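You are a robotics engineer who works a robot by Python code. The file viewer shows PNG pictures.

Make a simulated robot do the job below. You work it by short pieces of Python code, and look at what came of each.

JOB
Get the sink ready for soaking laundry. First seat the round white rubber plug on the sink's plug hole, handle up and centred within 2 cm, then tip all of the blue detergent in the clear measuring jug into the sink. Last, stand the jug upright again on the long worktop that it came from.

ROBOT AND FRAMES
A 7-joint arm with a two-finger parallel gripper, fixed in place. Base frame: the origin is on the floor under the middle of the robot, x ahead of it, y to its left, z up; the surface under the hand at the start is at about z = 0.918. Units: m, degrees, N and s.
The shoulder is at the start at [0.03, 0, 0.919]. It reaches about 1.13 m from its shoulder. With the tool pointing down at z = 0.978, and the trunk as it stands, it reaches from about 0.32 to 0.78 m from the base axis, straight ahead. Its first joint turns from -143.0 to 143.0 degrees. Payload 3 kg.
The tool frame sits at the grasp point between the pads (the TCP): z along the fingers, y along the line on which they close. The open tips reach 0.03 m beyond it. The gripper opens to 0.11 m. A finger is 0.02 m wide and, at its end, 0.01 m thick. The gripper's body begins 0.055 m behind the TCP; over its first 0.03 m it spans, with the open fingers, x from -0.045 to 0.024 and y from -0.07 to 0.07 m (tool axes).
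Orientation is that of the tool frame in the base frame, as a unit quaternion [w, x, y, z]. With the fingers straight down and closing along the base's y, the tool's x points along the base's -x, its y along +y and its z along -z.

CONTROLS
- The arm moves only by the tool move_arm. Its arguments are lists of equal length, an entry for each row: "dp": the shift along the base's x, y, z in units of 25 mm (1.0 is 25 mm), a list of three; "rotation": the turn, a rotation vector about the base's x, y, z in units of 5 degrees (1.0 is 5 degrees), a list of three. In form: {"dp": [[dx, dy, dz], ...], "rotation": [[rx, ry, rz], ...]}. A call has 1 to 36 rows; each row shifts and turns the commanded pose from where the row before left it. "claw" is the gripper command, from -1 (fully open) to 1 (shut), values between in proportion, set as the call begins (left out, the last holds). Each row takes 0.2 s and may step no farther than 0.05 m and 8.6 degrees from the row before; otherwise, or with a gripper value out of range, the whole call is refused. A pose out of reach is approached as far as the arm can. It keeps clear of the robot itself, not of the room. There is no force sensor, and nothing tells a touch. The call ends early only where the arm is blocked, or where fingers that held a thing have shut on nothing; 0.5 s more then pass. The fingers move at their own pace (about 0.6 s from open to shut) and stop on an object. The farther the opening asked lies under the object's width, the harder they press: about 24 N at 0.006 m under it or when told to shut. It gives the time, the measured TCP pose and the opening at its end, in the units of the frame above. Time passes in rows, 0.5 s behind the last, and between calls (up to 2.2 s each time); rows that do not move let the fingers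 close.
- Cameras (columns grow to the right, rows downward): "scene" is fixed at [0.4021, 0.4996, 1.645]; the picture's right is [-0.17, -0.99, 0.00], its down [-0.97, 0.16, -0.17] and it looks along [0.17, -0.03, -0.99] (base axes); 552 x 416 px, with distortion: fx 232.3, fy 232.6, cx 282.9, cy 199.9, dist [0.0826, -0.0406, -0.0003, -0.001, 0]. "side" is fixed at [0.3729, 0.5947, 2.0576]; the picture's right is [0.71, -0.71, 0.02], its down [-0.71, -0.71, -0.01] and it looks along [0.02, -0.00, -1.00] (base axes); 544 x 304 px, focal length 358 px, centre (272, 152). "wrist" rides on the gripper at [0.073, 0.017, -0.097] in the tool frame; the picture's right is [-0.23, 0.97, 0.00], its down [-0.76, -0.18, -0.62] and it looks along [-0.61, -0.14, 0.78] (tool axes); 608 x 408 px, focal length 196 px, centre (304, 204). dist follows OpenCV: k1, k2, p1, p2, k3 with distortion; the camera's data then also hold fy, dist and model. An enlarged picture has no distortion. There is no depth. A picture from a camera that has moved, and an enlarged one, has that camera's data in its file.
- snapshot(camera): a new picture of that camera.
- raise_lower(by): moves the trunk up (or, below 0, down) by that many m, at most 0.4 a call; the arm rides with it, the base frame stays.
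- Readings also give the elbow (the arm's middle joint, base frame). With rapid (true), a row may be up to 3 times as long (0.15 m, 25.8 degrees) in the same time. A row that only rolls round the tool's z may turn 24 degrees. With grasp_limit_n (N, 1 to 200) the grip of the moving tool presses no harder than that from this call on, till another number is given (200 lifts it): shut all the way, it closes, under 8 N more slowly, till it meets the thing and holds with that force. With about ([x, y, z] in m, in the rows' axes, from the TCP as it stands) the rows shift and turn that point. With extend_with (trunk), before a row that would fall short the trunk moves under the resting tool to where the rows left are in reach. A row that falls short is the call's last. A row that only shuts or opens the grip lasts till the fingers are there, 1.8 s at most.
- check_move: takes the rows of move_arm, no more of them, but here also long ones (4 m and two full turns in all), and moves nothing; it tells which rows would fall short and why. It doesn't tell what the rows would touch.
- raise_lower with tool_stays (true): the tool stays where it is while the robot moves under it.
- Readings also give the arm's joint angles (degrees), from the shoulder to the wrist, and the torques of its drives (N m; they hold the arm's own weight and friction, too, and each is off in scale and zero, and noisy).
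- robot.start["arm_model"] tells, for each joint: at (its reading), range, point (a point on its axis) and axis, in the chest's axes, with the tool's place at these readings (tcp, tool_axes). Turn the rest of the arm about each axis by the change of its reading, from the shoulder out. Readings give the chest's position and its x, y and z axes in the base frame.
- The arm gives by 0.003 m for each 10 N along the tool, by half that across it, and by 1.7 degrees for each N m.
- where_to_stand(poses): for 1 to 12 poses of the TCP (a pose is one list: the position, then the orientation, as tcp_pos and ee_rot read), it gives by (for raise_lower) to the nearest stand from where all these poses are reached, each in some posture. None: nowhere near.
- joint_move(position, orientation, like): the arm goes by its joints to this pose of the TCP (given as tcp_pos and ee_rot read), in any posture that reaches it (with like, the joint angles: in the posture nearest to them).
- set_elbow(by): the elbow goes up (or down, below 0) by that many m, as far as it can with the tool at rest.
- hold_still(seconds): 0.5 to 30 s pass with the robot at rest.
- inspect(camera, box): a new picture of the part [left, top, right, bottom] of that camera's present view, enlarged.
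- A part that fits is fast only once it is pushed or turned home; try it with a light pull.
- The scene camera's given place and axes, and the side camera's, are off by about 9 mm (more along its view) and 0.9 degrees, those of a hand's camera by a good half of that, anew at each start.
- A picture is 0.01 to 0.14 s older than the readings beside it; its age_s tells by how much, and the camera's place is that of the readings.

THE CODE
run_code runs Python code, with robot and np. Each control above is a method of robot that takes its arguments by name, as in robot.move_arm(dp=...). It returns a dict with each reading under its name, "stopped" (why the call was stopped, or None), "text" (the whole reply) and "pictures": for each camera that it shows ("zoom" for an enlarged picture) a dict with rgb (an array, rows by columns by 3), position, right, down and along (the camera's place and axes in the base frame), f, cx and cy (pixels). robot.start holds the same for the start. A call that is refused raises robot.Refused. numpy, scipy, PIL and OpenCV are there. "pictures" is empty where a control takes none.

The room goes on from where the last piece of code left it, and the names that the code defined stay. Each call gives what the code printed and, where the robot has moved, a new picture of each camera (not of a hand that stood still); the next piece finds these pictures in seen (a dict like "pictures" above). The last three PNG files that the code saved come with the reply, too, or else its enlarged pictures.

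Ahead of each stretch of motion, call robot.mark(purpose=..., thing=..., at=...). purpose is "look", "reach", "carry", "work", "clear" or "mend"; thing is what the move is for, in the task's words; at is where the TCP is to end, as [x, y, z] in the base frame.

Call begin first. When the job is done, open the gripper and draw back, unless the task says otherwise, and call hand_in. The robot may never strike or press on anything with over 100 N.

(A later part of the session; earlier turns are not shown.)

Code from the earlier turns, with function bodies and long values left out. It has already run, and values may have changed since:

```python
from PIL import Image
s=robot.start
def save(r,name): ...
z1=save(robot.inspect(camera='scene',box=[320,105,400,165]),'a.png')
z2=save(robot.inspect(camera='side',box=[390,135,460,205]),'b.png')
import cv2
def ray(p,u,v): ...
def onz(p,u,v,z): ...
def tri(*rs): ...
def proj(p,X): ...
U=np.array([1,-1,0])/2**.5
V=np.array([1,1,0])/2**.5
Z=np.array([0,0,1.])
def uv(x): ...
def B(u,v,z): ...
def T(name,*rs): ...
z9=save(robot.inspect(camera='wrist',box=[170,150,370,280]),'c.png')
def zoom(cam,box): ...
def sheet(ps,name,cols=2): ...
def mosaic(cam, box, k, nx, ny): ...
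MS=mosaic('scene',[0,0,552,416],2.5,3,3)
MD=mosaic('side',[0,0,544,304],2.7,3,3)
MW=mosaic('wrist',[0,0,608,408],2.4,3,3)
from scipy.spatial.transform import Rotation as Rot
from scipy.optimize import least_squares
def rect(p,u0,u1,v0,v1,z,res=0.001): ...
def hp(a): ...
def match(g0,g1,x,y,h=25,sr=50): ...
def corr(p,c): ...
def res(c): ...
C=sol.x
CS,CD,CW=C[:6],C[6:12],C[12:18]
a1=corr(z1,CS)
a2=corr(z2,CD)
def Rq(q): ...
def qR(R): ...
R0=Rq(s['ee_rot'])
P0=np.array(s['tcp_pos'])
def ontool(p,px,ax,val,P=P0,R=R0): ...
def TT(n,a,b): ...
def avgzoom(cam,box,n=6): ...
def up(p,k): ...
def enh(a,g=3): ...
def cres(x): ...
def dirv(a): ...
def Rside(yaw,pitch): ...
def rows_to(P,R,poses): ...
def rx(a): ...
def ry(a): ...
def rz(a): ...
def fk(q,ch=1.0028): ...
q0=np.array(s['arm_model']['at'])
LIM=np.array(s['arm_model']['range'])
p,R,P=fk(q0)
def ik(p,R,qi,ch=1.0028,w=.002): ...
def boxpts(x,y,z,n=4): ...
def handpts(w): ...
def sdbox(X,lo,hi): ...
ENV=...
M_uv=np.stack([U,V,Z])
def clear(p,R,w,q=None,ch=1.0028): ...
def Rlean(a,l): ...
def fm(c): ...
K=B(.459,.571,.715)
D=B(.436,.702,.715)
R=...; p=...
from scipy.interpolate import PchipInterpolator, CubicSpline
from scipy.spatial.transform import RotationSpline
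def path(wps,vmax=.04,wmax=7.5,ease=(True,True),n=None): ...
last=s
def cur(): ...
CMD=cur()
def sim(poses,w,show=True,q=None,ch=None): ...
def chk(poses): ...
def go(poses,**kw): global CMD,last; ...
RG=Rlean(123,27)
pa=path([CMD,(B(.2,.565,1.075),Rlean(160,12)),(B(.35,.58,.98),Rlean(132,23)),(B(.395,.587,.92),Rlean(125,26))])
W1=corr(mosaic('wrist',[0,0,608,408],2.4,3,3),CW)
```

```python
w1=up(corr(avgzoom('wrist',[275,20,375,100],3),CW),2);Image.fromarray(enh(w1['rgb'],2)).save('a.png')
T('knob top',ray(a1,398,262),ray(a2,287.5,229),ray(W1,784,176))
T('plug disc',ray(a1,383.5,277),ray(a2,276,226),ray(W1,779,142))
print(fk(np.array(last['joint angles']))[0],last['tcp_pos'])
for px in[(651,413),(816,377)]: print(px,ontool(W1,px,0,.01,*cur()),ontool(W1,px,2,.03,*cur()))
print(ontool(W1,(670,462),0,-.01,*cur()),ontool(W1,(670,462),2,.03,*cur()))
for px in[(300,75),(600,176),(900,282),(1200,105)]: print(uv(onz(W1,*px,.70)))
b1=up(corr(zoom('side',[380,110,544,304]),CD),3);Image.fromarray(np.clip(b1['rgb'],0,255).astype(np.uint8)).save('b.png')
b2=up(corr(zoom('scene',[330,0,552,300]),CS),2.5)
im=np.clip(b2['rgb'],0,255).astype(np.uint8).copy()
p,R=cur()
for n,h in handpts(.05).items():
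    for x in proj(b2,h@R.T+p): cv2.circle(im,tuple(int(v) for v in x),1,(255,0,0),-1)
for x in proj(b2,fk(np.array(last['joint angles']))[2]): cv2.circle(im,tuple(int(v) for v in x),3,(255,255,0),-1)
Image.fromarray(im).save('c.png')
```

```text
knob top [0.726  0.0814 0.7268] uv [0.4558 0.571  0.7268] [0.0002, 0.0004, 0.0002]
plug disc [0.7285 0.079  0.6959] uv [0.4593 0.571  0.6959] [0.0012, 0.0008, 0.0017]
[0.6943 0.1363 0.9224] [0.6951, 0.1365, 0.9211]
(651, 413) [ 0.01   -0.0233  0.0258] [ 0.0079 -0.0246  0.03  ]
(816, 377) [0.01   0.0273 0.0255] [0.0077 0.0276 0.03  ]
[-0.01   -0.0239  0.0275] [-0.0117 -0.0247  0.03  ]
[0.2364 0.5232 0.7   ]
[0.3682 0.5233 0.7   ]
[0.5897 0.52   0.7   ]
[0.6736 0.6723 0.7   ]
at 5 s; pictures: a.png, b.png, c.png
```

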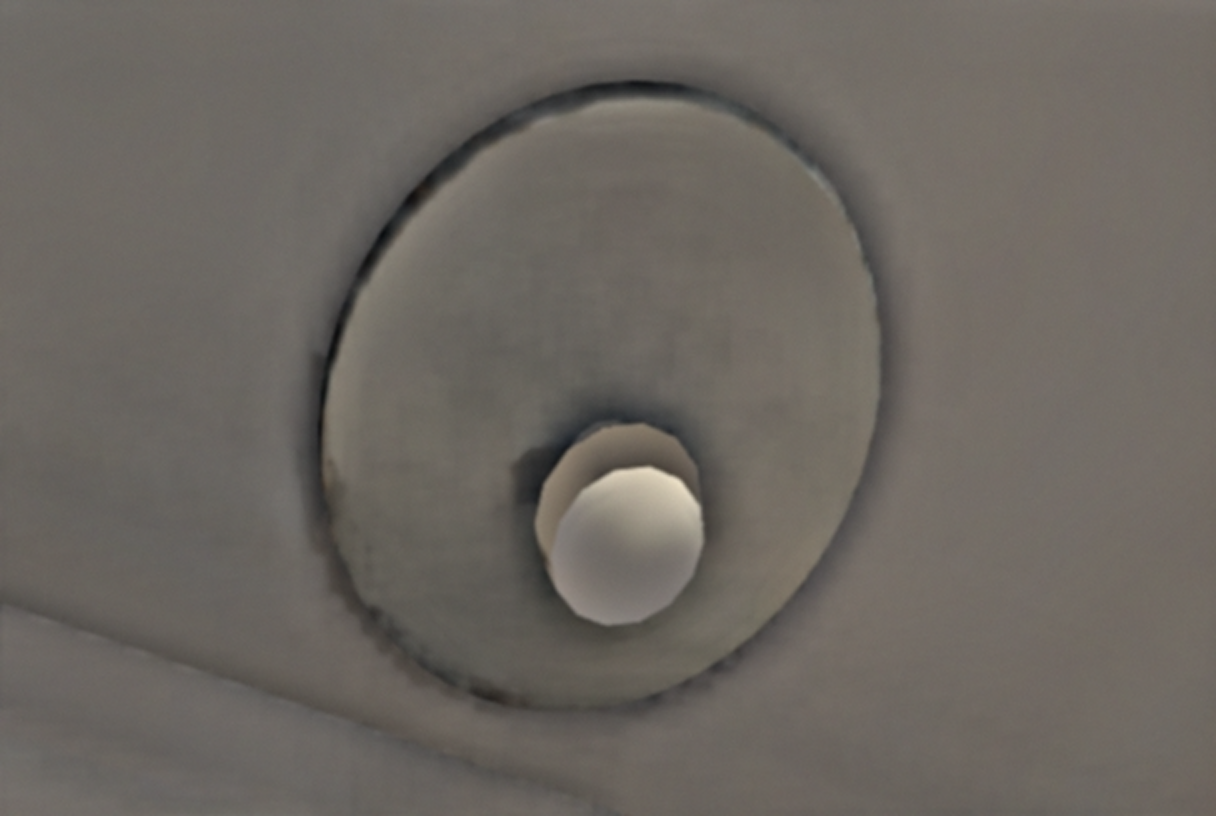

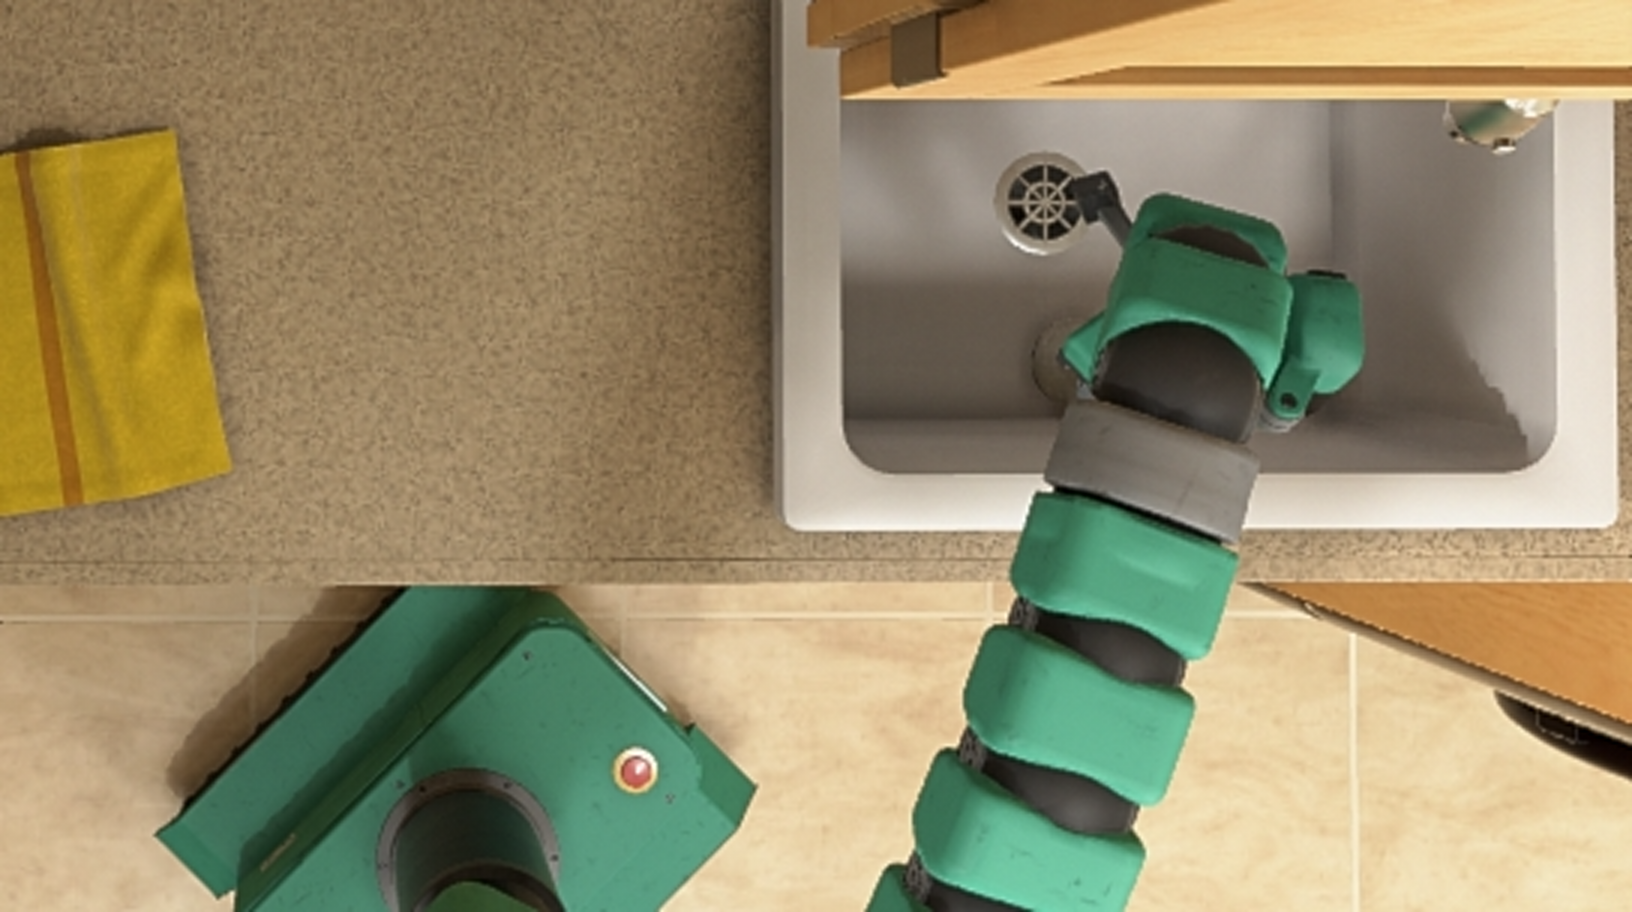

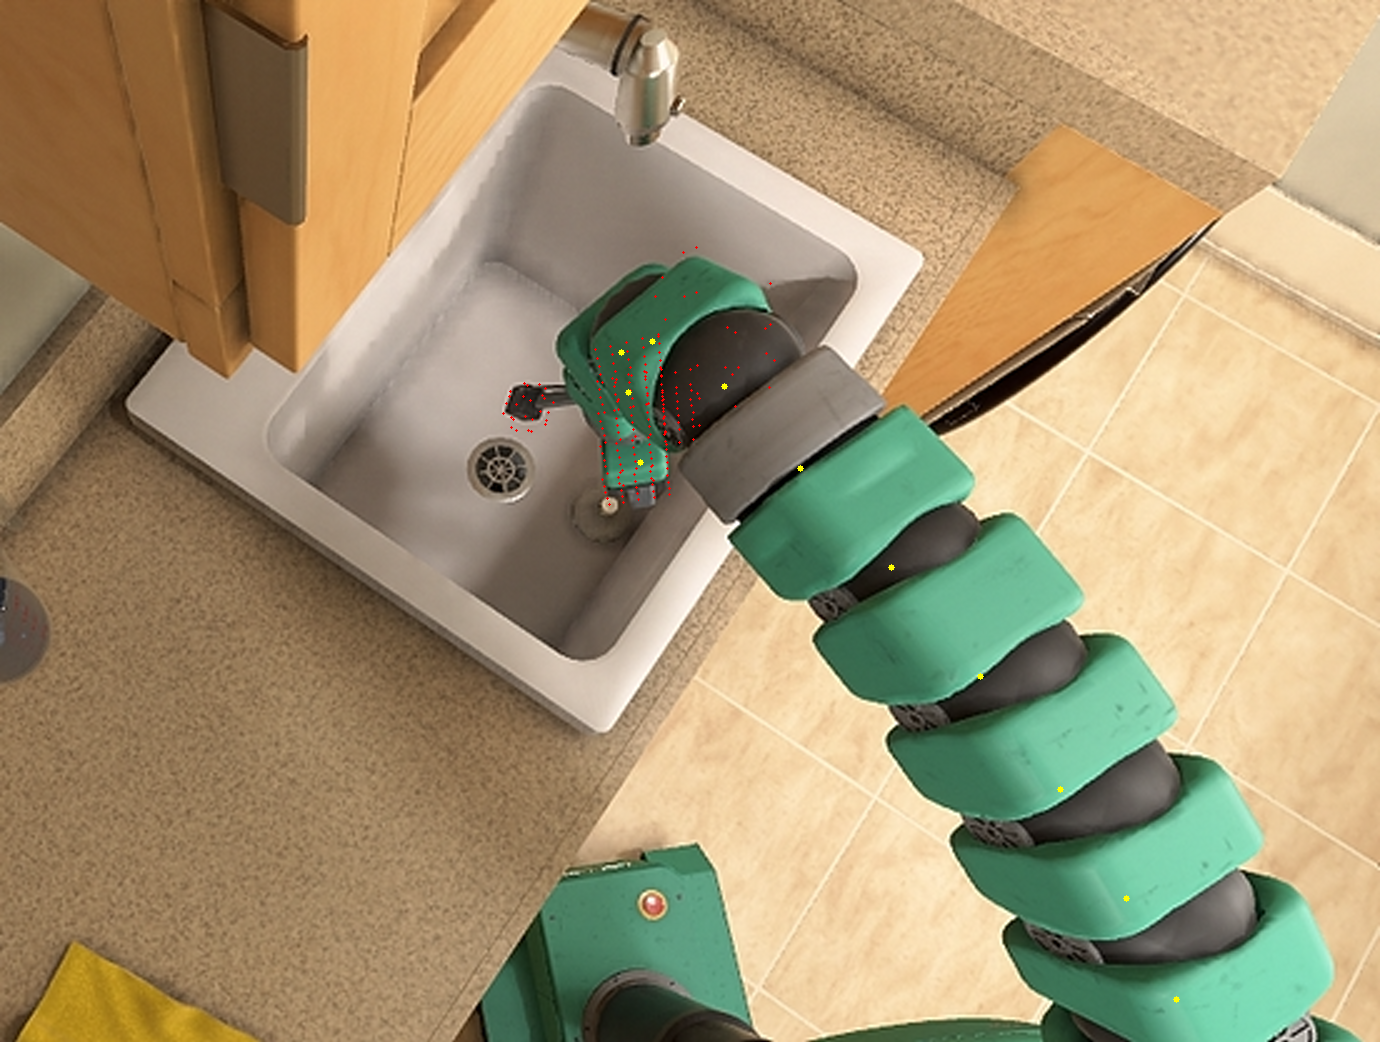

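```python
W1raw=mosaic('wrist',[0,0,608,408],2.4,3,3);P1,R1=cur()
def res2(c):
    r=list(res(c[:19]))
    w=corr(W1raw,c[12:18]);w0=corr(MW,c[12:18]);e=c[19]
    rs=[(corr(z1,c[:6]),(398,262)),(corr(z2,c[6:12]),(287.5,229)),(w,(784,176))]
    X,_=tri(*[ray(p,*px) for p,px in rs])
    for p,px in rs: r+=list((proj(p,X)[0]-px)/1.5)
    for px,t in[((651,413),(.01,-.0248-e,.03)),((816,377),(.01,.0248+e,.03)),((670,462),(-.01,-.0248-e,.03))]: r+=list((proj(w,P1+R1@t)[0]-px)/2)
    for px,t in[((558,433),(.01,-.055-e,.03)),((921,354),(.01,.055+e,.03)),((585,480),(-.01,-.055-e,.03)),((921,410),(-.01,.055+e,.03))]: r+=list((proj(w0,P0+R0@t)[0]-px)/2)
    return np.array(r)
sol=least_squares(res2,np.r_[C,0.001],loss='soft_l1',x_scale=.01);C2=sol.x;print(C2[:18].reshape(3,6),C2[18:],np.round(sol.fun[-20:],1))
CS,CD,CW=C2[:6],C2[6:12],C2[12:18]
a1=corr(z1,CS);a2=corr(z2,CD);W1=corr(W1raw,CW);mw=corr(MW,CW);ms=corr(MS,CS);md=corr(MD,CD)
kt=T('knob top',ray(a1,398,262),ray(a2,287.5,229),ray(W1,784,176))
T('drain',ray(a1,177,191),ray(a2,247,78),ray(corr(z9,CW),286,213))
RAD=np.array([.07,.068,.066,.065,.064,.062,.06,.058,.056,.054,.05,.047,.045,.04,.04])
def clear(p,R,w,q=None,ch=1.0028):
    out={}
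    for n,h in handpts(w).items():
        X=(h@R.T+p)@M_uv.T
        out[n]=min((float(sdbox(X,*b).min()),e) for e,b in ENV.items())
    if q is not None:
        P=fk(q,ch)[2];P=np.vstack([P[:-1],P[-2]+R[:,2]*.01]);P=np.c_[P,RAD]
        X=np.vstack([np.linspace(P[i],P[i+1],4) for i in range(len(P)-1)])
        out['arm']=min((float((sdbox(X[:,:3]@M_uv.T,*b)-X[:,3]).min()),e) for e,b in ENV.items())
    return out
K=np.r_[kt[:2],.714]
for a,l in[(123,27),(126,26),(128,27),(125,25)]:
    R=Rlean(a,l);print(a,l);sim([(K-R[:,2]*.018+Z*.03,R),(K-R[:,2]*.018,R)],.05)
```

```text
[[-0.0044 -0.0014  0.0147 -0.0091 -0.0159 -0.0078]
 [ 0.0015  0.0078  0.0052  0.0048 -0.0012  0.0003]
 [-0.0031 -0.0011 -0.0013 -0.0042  0.0022  0.0087]] [-0.0003  0.0013] [-0.4  0.2 -0.1  0.1  0.4  0.5  0.2  0.   1.7 -0.5  0.7  1.  -0.6 -0.4
 -0.7 -1.  -0.9  0.2 -1.1  1. ]
knob top [0.7237 0.0799 0.722 ] uv [0.4553 0.5683 0.722 ] [0.0004, 0.0001, 0.0005]
drain [0.8002 0.1887 0.6947] uv [0.4324 0.6992 0.6947] [0.0011, 0.0007, 0.0014]
123 27
0 [0.451 0.575 0.76 ] [ -8.  30.  -6.   3. -23.  31. 124.] 0.0 body:25(front) root:34(front) link:19(front) block:43(front) cam:100(floor) arm:61(front)
1 [0.451 0.575 0.73 ] [-10.  31.  -5.   2. -23.  30. 124.] 0.0 body:25(front) root:34(front) link:19(front) block:43(front) cam:70(floor) arm:36(front)
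126 26
0 [0.451 0.575 0.76 ] [ -6.  29.  -7.   4. -22.  29. 123.] 0.0 body:21(front) root:32(front) link:17(front) block:44(front) cam:102(floor) arm:57(front)
1 [0.451 0.575 0.73 ] [ -7.  31.  -7.   4. -23.  29. 123.] 0.0 body:21(front) root:32(front) link:17(front) block:44(front) cam:72(floor) arm:41(front)
128 27
0 [0.45  0.575 0.76 ] [ -6.  29.  -8.   5. -23.  29. 122.] 0.0 body:20(front) root:33(front) link:20(front) block:49(front) cam:100(floor) arm:57(front)
1 [0.45  0.575 0.73 ] [ -7.  30.  -7.   4. -24.  29. 123.] 0.0 body:20(front) root:33(front) link:20(front) block:49(front) cam:70(floor) arm:41(front)
125 25
0 [0.451 0.574 0.76 ] [ -6.  29.  -7.   4. -21.  29. 123.] 0.0 body:20(front) root:31(front) link:15(front) block:41(front) cam:104(floor) arm:56(front)
1 [0.451 0.574 0.73 ] [ -6.  31.  -7.   4. -22.  29. 124.] 0.0 body:20(front) root:31(front) link:15(front) block:41(front) cam:74(floor) arm:43(front)
at 5 s; pictures: 085_zoom.png, 086_zoom.png, 087_zoom.png
```

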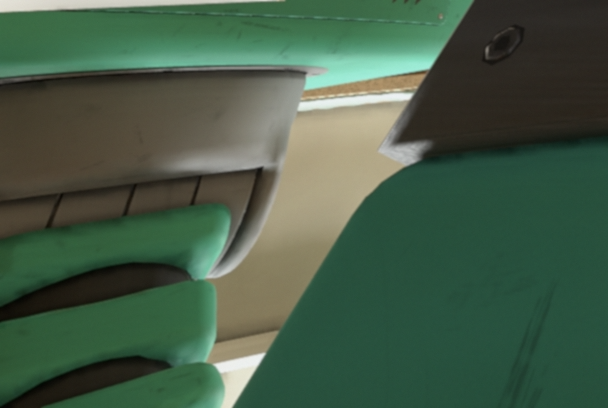

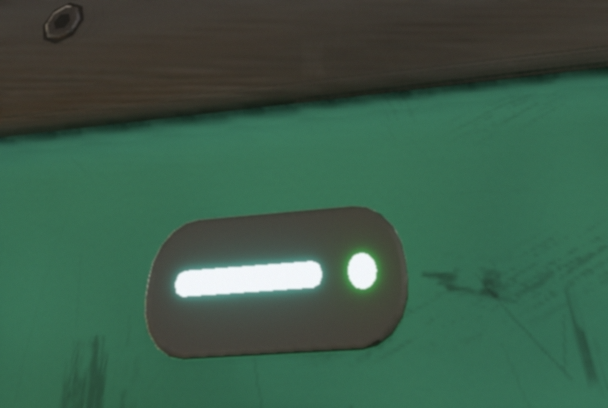

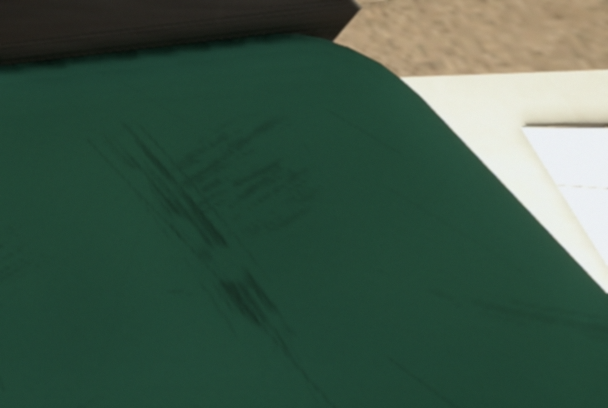

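```python
RG=Rlean(125,27)
pg=K-RG[:,2]*.018
pa=path([CMD,(B(.43,.585,.83),RG),(pg+Z*.03+B(-.003,.003,0),RG)],vmax=.035)
sim(pa,.05)
r=go(pa)
W2=up(corr(avgzoom('wrist',[220,80,400,220],3),CW),2.4);W2['P'],W2['R']=cur()
Image.fromarray(np.clip(W2['rgb']*1.3,0,255).astype(np.uint8)).save('a.png')
```

```text
0 [0.4   0.587 0.909] [ -8.  24.  -9.   6. -17.  33. 123.] 0.0 body:42(front) root:60(front) link:74(front) block:50(tap) cam:103(tap) arm:45(tap)
1 [0.409 0.587 0.888] [ -8.  25.  -8.   5. -18.  33. 123.] 0.0 body:34(front) root:48(front) link:60(front) block:56(tap) cam:117(tap) arm:39(tap)
2 [0.421 0.586 0.857] [ -8.  26.  -8.   5. -19.  32. 123.] 0.0 body:33(front) root:45(front) link:49(front) block:71(front) cam:143(tap) arm:40(tap)
3 [0.431 0.585 0.826] [ -8.  28.  -8.   4. -21.  32. 123.] 0.0 body:32(front) root:44(front) link:38(front) block:58(front) cam:153(front) arm:46(tap)
4 [0.44  0.582 0.794] [ -7.  29.  -7.   4. -22.  31. 123.] 0.0 body:30(front) root:41(front) link:26(front) block:53(front) cam:133(floor) arm:54(tap)
5 [0.445 0.579 0.771] [ -7.  30.  -7.   4. -22.  31. 124.] 0.0 body:27(front) root:38(front) link:24(front) block:50(front) cam:111(floor) arm:63(tap)
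6 [0.448 0.578 0.76 ] [ -7.  30.  -7.   3. -23.  30. 124.] 0.0 body:26(front) root:37(front) link:22(front) block:48(front) cam:100(floor) arm:62(front)
t: 6.6
tcp_pos: [0.7267, 0.092, 0.7622]
ee_rot: [0.149, 0.745, 0.625, -0.178]
width: 0.0496
joint angles: [-7.3, 29.8, -6.9, 3.5, -22.6, 30.4, 123.5]
joint torques: [1.46, -24.84, 0.3, -5.16, -1.05, 0.46, 0.0]
elbow: [0.5328, 0.1437, 1.0837]
joints allow a turn about the tool's z of: [60.0, -290.0]
trunk travel left (down, up): [-0.297, 0.193]
chest position: [0.0009, 0.0001, 1.0028]
chest axes: [[1.0, 0.0002, -0.0009], [-0.0002, 1.0, 0.0], [0.0009, 0.0, 1.0]]
uv [0.4488 0.5789 0.7622] err mm [1.2149 0.9552 2.1619] deg [ 0.1511  0.0019 -0.0184]
at 7 s; pictures: scene, wrist, side, a.png
```

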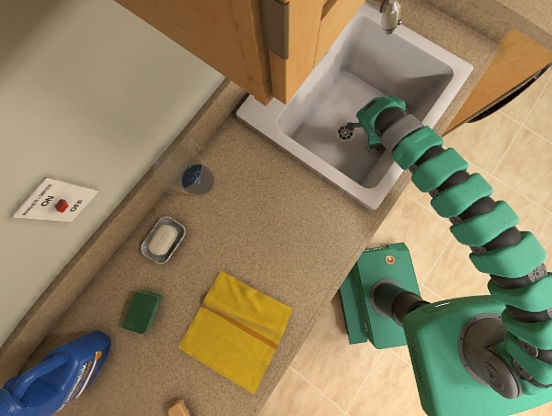

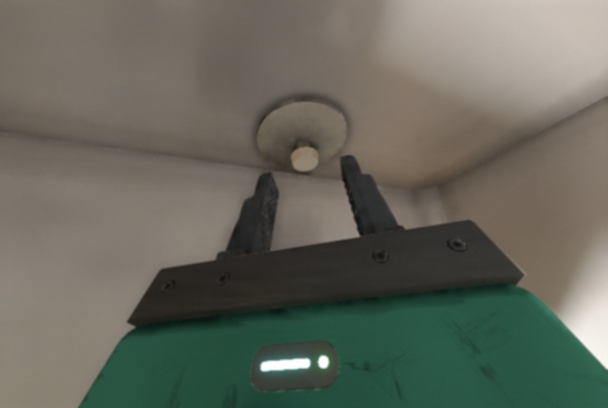

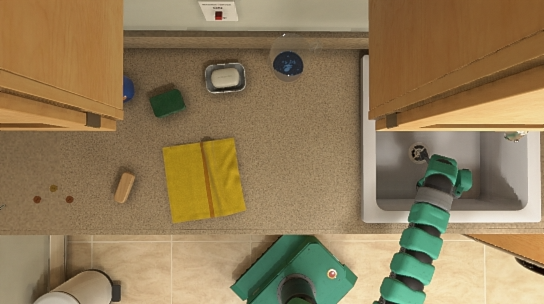

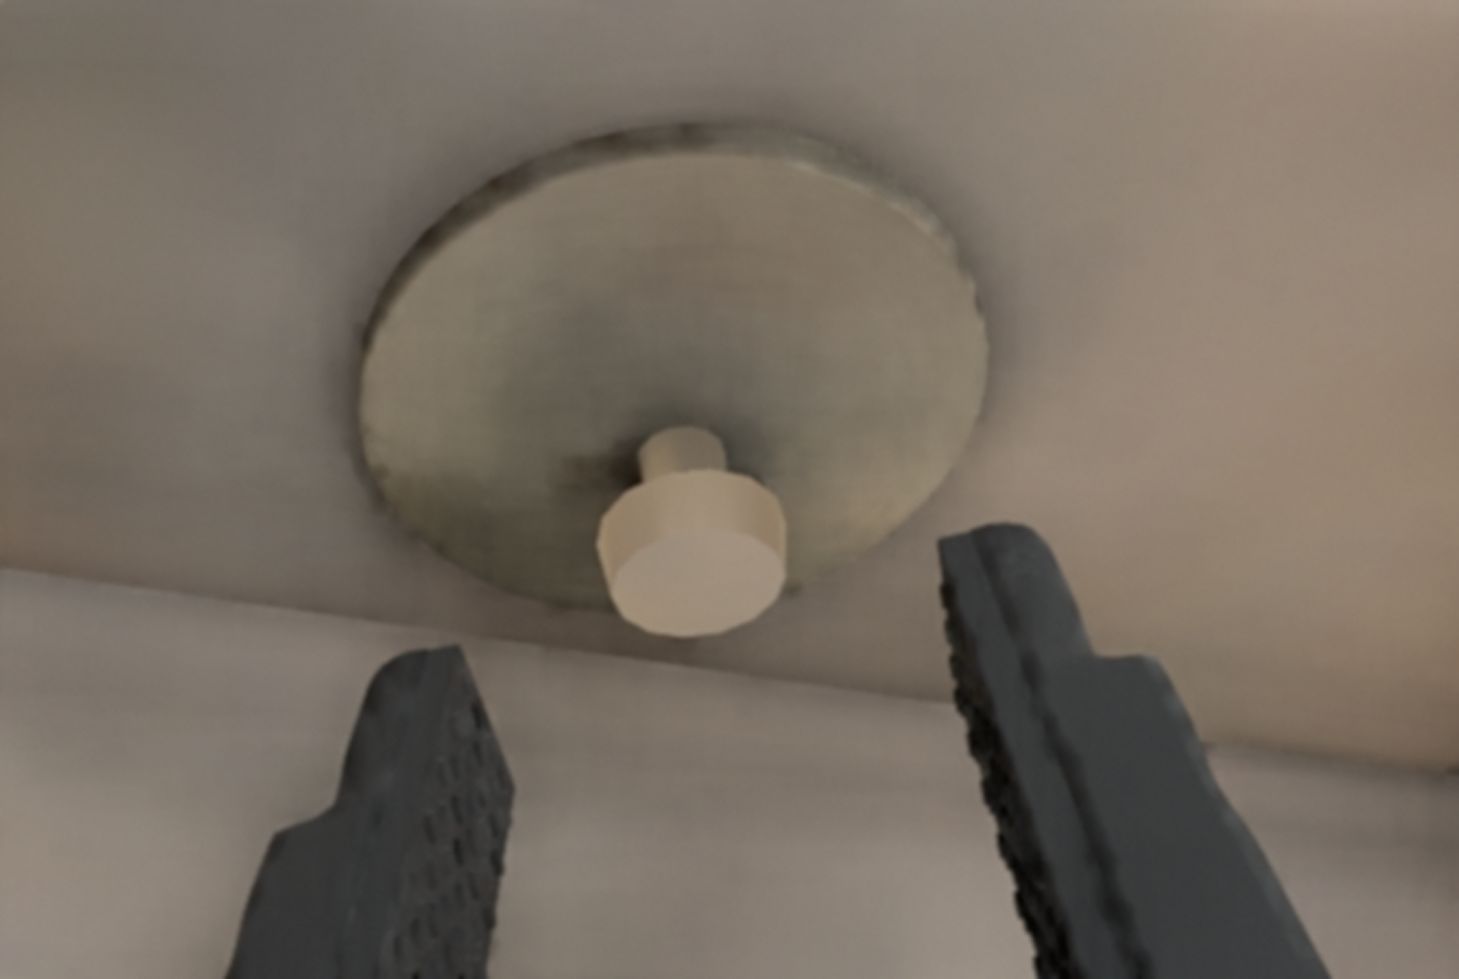

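```python
kt=T('knob top',ray(W1,784,176),ray(W2,698,583))
kt=T('knob top',ray(a1,398,262),ray(a2,287.5,229),ray(W1,784,176),ray(W2,698,583),ray(W2,698,583))
def fitc(p,pxs,c):
    so=least_squares(lambda x:[1000*(np.linalg.norm(onz(p,*px,x[0])[:2]-c[:2])-x[1]) for px in pxs],[.7,.02]);print(so.x,np.round(so.fun,1))
fitc(W2,[(612,590),(700,530),(785,565),(690,636)],kt)
fitc(W2,[(598,545),(630,490),(700,470),(760,485),(786,525)],kt)
fitc(W2,[(640,455),(685,427),(724,450)],kt)
fitc(W2,[(700,153),(520,195),(400,300),(362,410),(450,563),(560,603),(900,533),(987,360),(930,235)],kt)
fitc(W2,[(700,122),(560,148),(440,215),(860,160)],kt)
for z in(.68,.685,.69,.695):print(z,[uv(onz(W2,*px,z)) for px in[(10,568),(700,668),(1450,772)]],uv(onz(a1,177,191,z)),uv(onz(a2,247,78,z)))
```

```text
knob top [0.7238 0.0819 0.7246] uv [0.4539 0.5697 0.7246] [0.0003, 0.0003]
knob top [0.7235 0.0805 0.7234] uv [0.4547 0.5685 0.7234] [0.0003, 0.0001, 0.0007, 0.0002, 0.0002]
[0.724  0.0096] [-0.1 -0.1  0.3 -0.1]
[0.717  0.0107] [-0.2  0.   0.  -0.1  0.2]
[0.6901 0.0159] [ 1.  -3.6  2.6]
[0.7018 0.0363] [ 0.2  0.2 -0.4 -0.3 -0.1 -0.9  1.2  0.1 -0. ]
[0.6974 0.0364] [ 0.1 -0.1  0.1 -0.1]
0.68 [array([0.3814, 0.4933, 0.68  ]), array([0.4932, 0.4933, 0.68  ]), array([0.6859, 0.4951, 0.68  ])] [0.4401 0.699  0.68  ] [0.4394 0.6992 0.68  ]
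0.685 [array([0.3819, 0.5001, 0.685 ]), array([0.4896, 0.5001, 0.685 ]), array([0.6752, 0.5019, 0.685 ])] [0.4374 0.6987 0.685 ] [0.4373 0.6991 0.685 ]
0.69 [array([0.3824, 0.507 , 0.69  ]), array([0.486, 0.507, 0.69 ]), array([0.6645, 0.5087, 0.69  ])] [0.4347 0.6984 0.69  ] [0.4351 0.6991 0.69  ]
0.695 [array([0.3829, 0.5138, 0.695 ]), array([0.4824, 0.5138, 0.695 ]), array([0.6538, 0.5154, 0.695 ])] [0.432  0.6982 0.695 ] [0.4329 0.699  0.695 ]
at 7 s; pictures: none, as the robot has not moved
```

```python
K=B(.4543,.569,.7195)
pg=K-RG[:,2]*.022+B(-.0005,-.0005,-.001)
pa=path([CMD,(pg,RG)],n=4)
sim(pa,.05)
robot.mark(purpose='reach',thing='round white rubber plug',at=pg.tolist())
r=go(pa)
p,R=cur();print('knob in tool',R.T@(K-p))
if r['stopped'] is None and np.linalg.norm(R.T@(K-p)-[0,0,.022])<.004:
    r=go([CMD],claw=1)
W3=up(corr(avgzoom('wrist',[220,100,400,240],3),CW),2);W3['P'],W3['R']=cur()
Image.fromarray(np.clip(W3['rgb']*1.3,0,255).astype(np.uint8)).save('a.png')
```

```text
0 [0.448 0.578 0.756] [ -7.  30.  -7.   3. -23.  30. 124.] 0.0 body:25(front) root:37(front) link:22(front) block:48(front) cam:96(floor) arm:61(front)
1 [0.448 0.577 0.749] [ -7.  30.  -7.   3. -23.  30. 124.] 0.0 body:25(front) root:36(front) link:22(front) block:48(front) cam:89(floor) arm:55(front)
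2 [0.448 0.577 0.742] [ -7.  31.  -7.   3. -23.  30. 124.] 0.0 body:25(front) root:36(front) link:21(front) block:47(front) cam:81(floor) arm:48(front)
3 [0.448 0.577 0.738] [ -7.  31.  -7.   3. -23.  30. 124.] 0.0 body:24(front) root:36(front) link:21(front) block:47(front) cam:78(floor) arm:45(front)
t: 7.6
tcp_pos: [0.7254, 0.0927, 0.7391]
ee_rot: [0.149, 0.745, 0.625, -0.179]
width: 0.0494
joint angles: [-7.5, 30.7, -6.7, 3.1, -23.3, 30.1, 123.9]
joint torques: [1.17, -24.04, 0.55, -4.76, -1.04, 0.39, -0.01]
elbow: [0.537, 0.1403, 1.0625]
joints allow a turn about the tool's z of: [60.0, -290.0]
trunk travel left (down, up): [-0.297, 0.193]
chest position: [0.0007, 0.0001, 1.0028]
chest axes: [[1.0, 0.0001, -0.0007], [-0.0001, 1.0, 0.0], [0.0007, 0.0, 1.0]]
uv [0.4474 0.5785 0.7391] err mm [-0.6848  1.8025  0.9979] deg [ 0.0794  0.0872 -0.0356]
knob in tool [-0.0016  0.0003  0.0228]
t: 8.5
tcp_pos: [0.7249, 0.0904, 0.7403]
ee_rot: [0.149, 0.746, 0.624, -0.179]
width: 0.0191
joint angles: [-7.5, 30.6, -6.7, 3.2, -23.3, 30.0, 124.1]
joint torques: [0.17, -20.92, -0.85, -1.26, -0.69, 0.24, -0.03]
elbow: [0.5364, 0.1419, 1.0666]
joints allow a turn about the tool's z of: [60.0, -290.0]
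trunk travel left (down, up): [-0.297, 0.193]
chest position: [0.0007, 0.0001, 1.0028]
chest axes: [[1.0, 0.0001, -0.0007], [-0.0001, 1.0, 0.0], [0.0007, 0.0, 1.0]]
uv [0.4487 0.5765 0.7403] err mm [ 0.588  -0.1774  2.1979] deg [ 0.0761  0.0495 -0.1926]
at 9 s; pictures: scene, wrist, side, a.png
```

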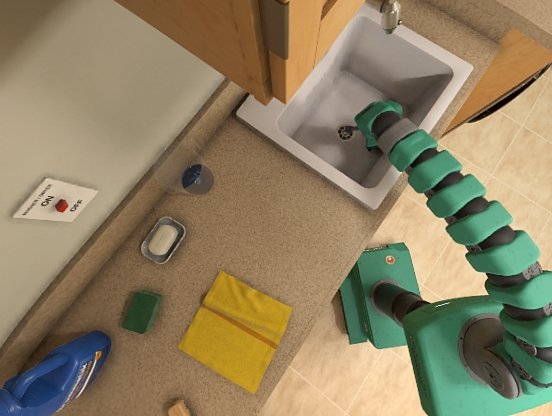

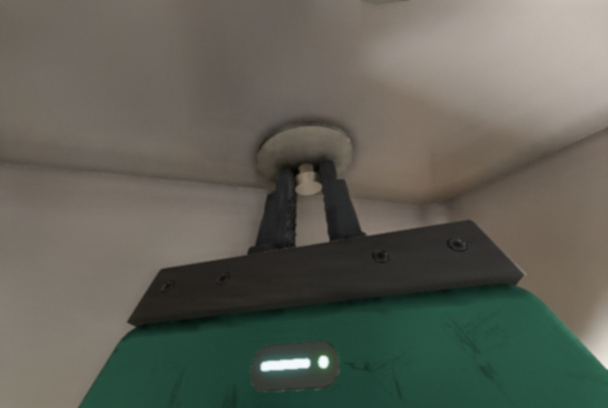

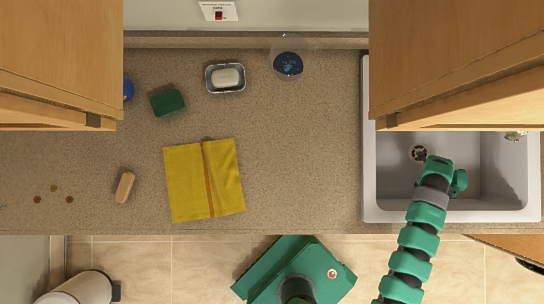

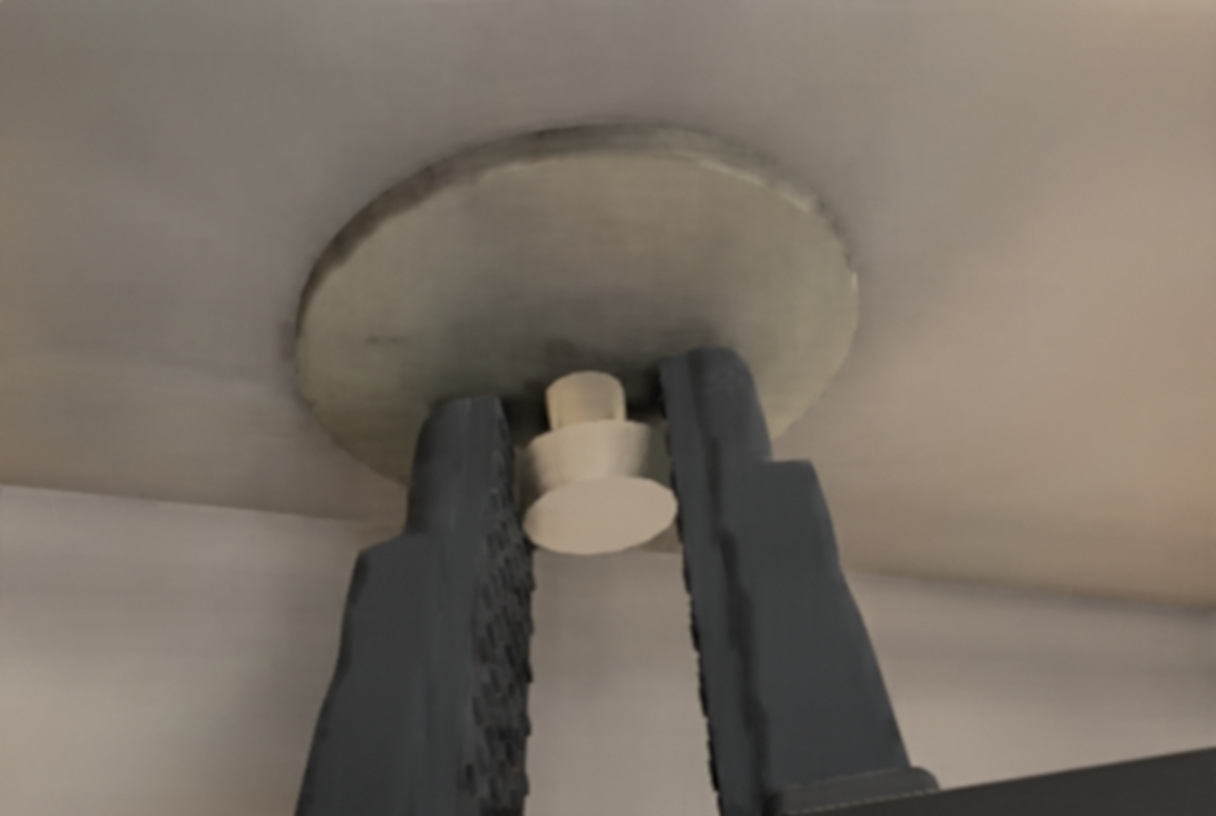

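```python
p,R=cur();KT=R.T@(K-p);print(KT)
D=B(.4312,.699,.7195)
def hold(k,a): R=Rlean(a,27);return (k-R@KT,R)
pa=path([CMD,hold(B(.451,.577,.742),128),hold(B(.44,.635,.757),156),hold(D+Z*.022,186)],vmax=.025,wmax=6.5)
q=sim(pa,.02);chk(pa);sim([hold(D,186)],.02,q=q)
```

```text
[0.0011 0.0004 0.0228]
0 [0.447 0.579 0.747] [ -7.  30.  -7.   3. -23.  30. 123.] 0.0 body:26(front) root:37(front) link:23(front) block:50(front) cam:86(floor) arm:53(front)
1 [0.445 0.584 0.763] [ -7.  30.  -7.   4. -23.  30. 122.] 0.0 body:29(front) root:43(front) link:29(front) block:58(front) cam:102(floor) arm:67(front)
2 [0.441 0.598 0.771] [ -7.  29.  -8.   4. -24.  29. 118.] 0.0 body:38(front) root:56(front) link:45(front) block:79(front) cam:110(floor) arm:69(tap)
3 [0.437 0.611 0.775] [ -7.  29.  -9.   4. -25.  28. 113.] 0.0 body:46(front) root:69(front) link:59(front) block:95(front) cam:114(floor) arm:73(tap)
4 [0.435 0.623 0.777] [ -6.  29. -10.   5. -25.  28. 109.] 0.0 body:54(front) root:81(front) link:74(front) block:110(front) cam:116(floor) arm:78(tap)
5 [0.432 0.634 0.778] [ -5.  29. -11.   5. -26.  27. 105.] 0.0 body:62(front) root:93(front) link:88(front) block:117(tap) cam:117(floor) arm:81(front)
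6 [0.43  0.646 0.778] [ -4.  29. -12.   5. -26.  25. 101.] 0.0 body:70(front) root:105(front) link:103(front) block:112(tap) cam:113(left) arm:80(front)
7 [0.428 0.658 0.776] [ -3.  29. -13.   5. -26.  24.  96.] 0.0 body:80(front) root:118(front) link:118(front) block:110(tap) cam:105(left) arm:78(front)
8 [0.426 0.671 0.773] [ -3.  29. -14.   5. -27.  23.  91.] 0.0 body:92(front) root:132(front) link:118(tap) block:104(back) cam:98(left) arm:75(front)
9 [0.424 0.684 0.769] [ -2.  29. -14.   5. -27.  22.  86.] 0.0 body:104(front) root:133(floor) link:120(tap) block:93(back) cam:93(left) arm:69(front)
10 [0.422 0.693 0.765] [ -2.  29. -14.   5. -27.  22.  82.] 0.0 body:103(floor) root:129(floor) link:123(tap) block:84(back) cam:90(left) arm:64(front)
11 [0.422 0.698 0.762] [ -2.  29. -14.   5. -27.  21.  80.] 0.0 body:100(floor) root:127(floor) link:126(tap) block:80(back) cam:89(left) arm:62(front)
every row is in reach
0 [0.422 0.698 0.74 ] [ -3.  30. -14.   5. -29.  21.  81.] 0.0 body:78(floor) root:105(floor) link:130(floor) block:80(back) cam:80(floor) arm:43(front)
at 9 s; pictures: scene, wrist, side
```

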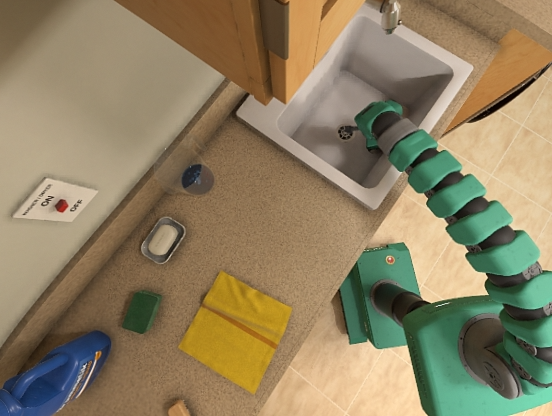

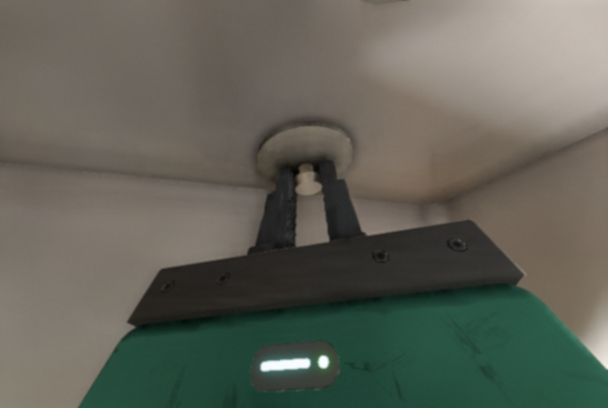

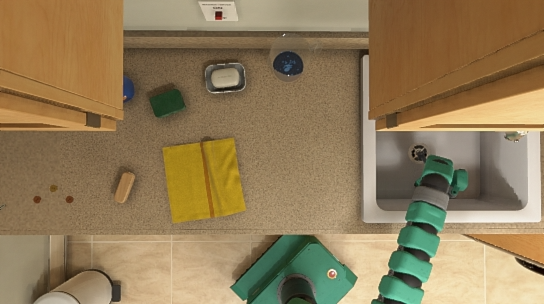

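```python
robot.mark(purpose='carry',thing='round white rubber plug',at=hold(D,186)[0].tolist())
r=go(pa)
W4=up(corr(avgzoom('wrist',[210,70,410,220],3),CW),2);W4['P'],W4['R']=cur()
im=np.clip(W4['rgb']*1.2,0,255).astype(np.uint8).copy()
def circ(c,r,n=48,a=U,b=V): t=np.linspace(0,2*np.pi,n,endpoint=False);return c+r*(np.outer(np.cos(t),a)+np.outer(np.sin(t),b))
def draw(im,p,X,col=(255,0,0),r=2):
    for x in proj(p,X): cv2.circle(im,tuple(int(round(v)) for v in x),r,col,-1)
draw(im,W4,circ(np.r_[D[:2],.698],.0415))
Image.fromarray(im).save('a.png')
```

```text
t: 11.4
tcp_pos: [0.792, 0.1954, 0.7649]
ee_rot: [0.219, 0.328, 0.916, -0.078]
width: 0.0191
joint angles: [-4.0, 29.0, -12.9, 5.4, -26.7, 21.2, 79.7]
joint torques: [0.7, -27.24, 0.68, -5.41, -1.11, -0.35, 0.03]
elbow: [0.5127, 0.1747, 1.0835]
joints allow a turn about the tool's z of: [120.0, -250.0]
trunk travel left (down, up): [-0.297, 0.193]
chest position: [0.0009, 0.0001, 1.0028]
chest axes: [[1.0, 0.0, -0.0009], [0.0, 1.0, -0.0001], [0.0009, 0.0001, 1.0]]
uv [0.4219 0.6982 0.7649] err mm [-0.025   0.5488  2.6113] deg [ 0.1122  0.068  -0.3922]
at 11 s; pictures: scene, wrist, side, a.png
```

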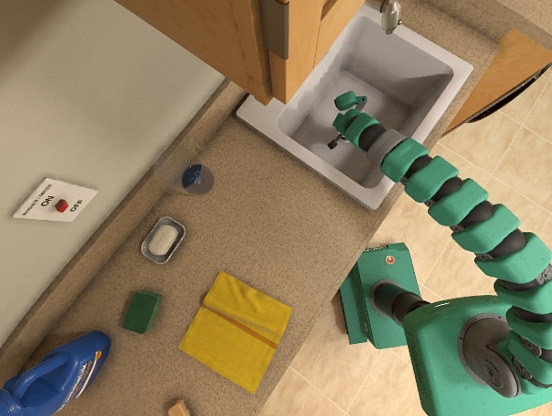

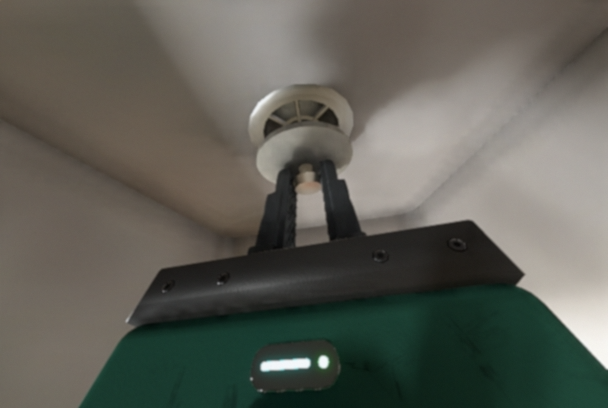

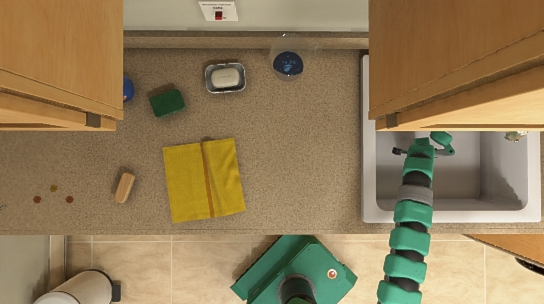

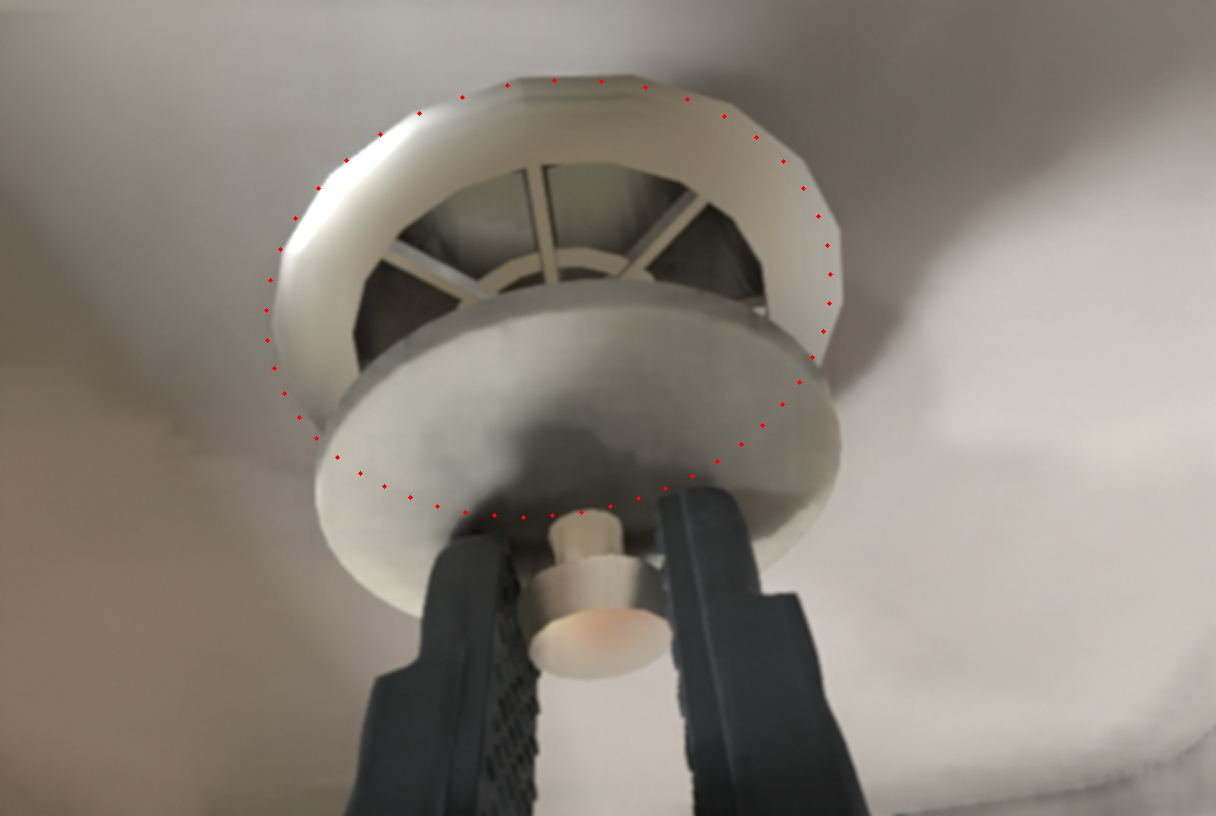

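```python
pd_,RD=hold(D+B(0,.001,-.0018),186)
robot.mark(purpose='carry',thing='round white rubber plug',at=pd_.tolist())
r=go(path([CMD,(pd_,RD)],n=5))
W5=up(corr(avgzoom('wrist',[210,70,410,220],3),CW),2);W5['P'],W5['R']=cur()
im=np.clip(W5['rgb']*1.2,0,255).astype(np.uint8).copy()
Image.fromarray(im).save('a.png')
```

```text
t: 12.6
tcp_pos: [0.7925, 0.196, 0.7399]
ee_rot: [0.219, 0.328, 0.916, -0.079]
width: 0.0191
joint angles: [-4.3, 30.1, -12.6, 4.8, -28.4, 21.1, 80.2]
joint torques: [0.79, -24.86, 0.13, -4.8, -1.12, -0.46, -0.01]
elbow: [0.5194, 0.1749, 1.061]
joints allow a turn about the tool's z of: [110.0, -250.0]
trunk travel left (down, up): [-0.297, 0.193]
chest position: [0.0008, 0.0001, 1.0028]
chest axes: [[1.0, 0.0, -0.0008], [0.0, 1.0, 0.0], [0.0008, 0.0, 1.0]]
uv [0.4218 0.699  0.7399] err mm [-0.0957  0.3266  1.4113] deg [ 0.0072  0.1052 -0.4173]
at 13 s; pictures: scene, wrist, side, a.png
```

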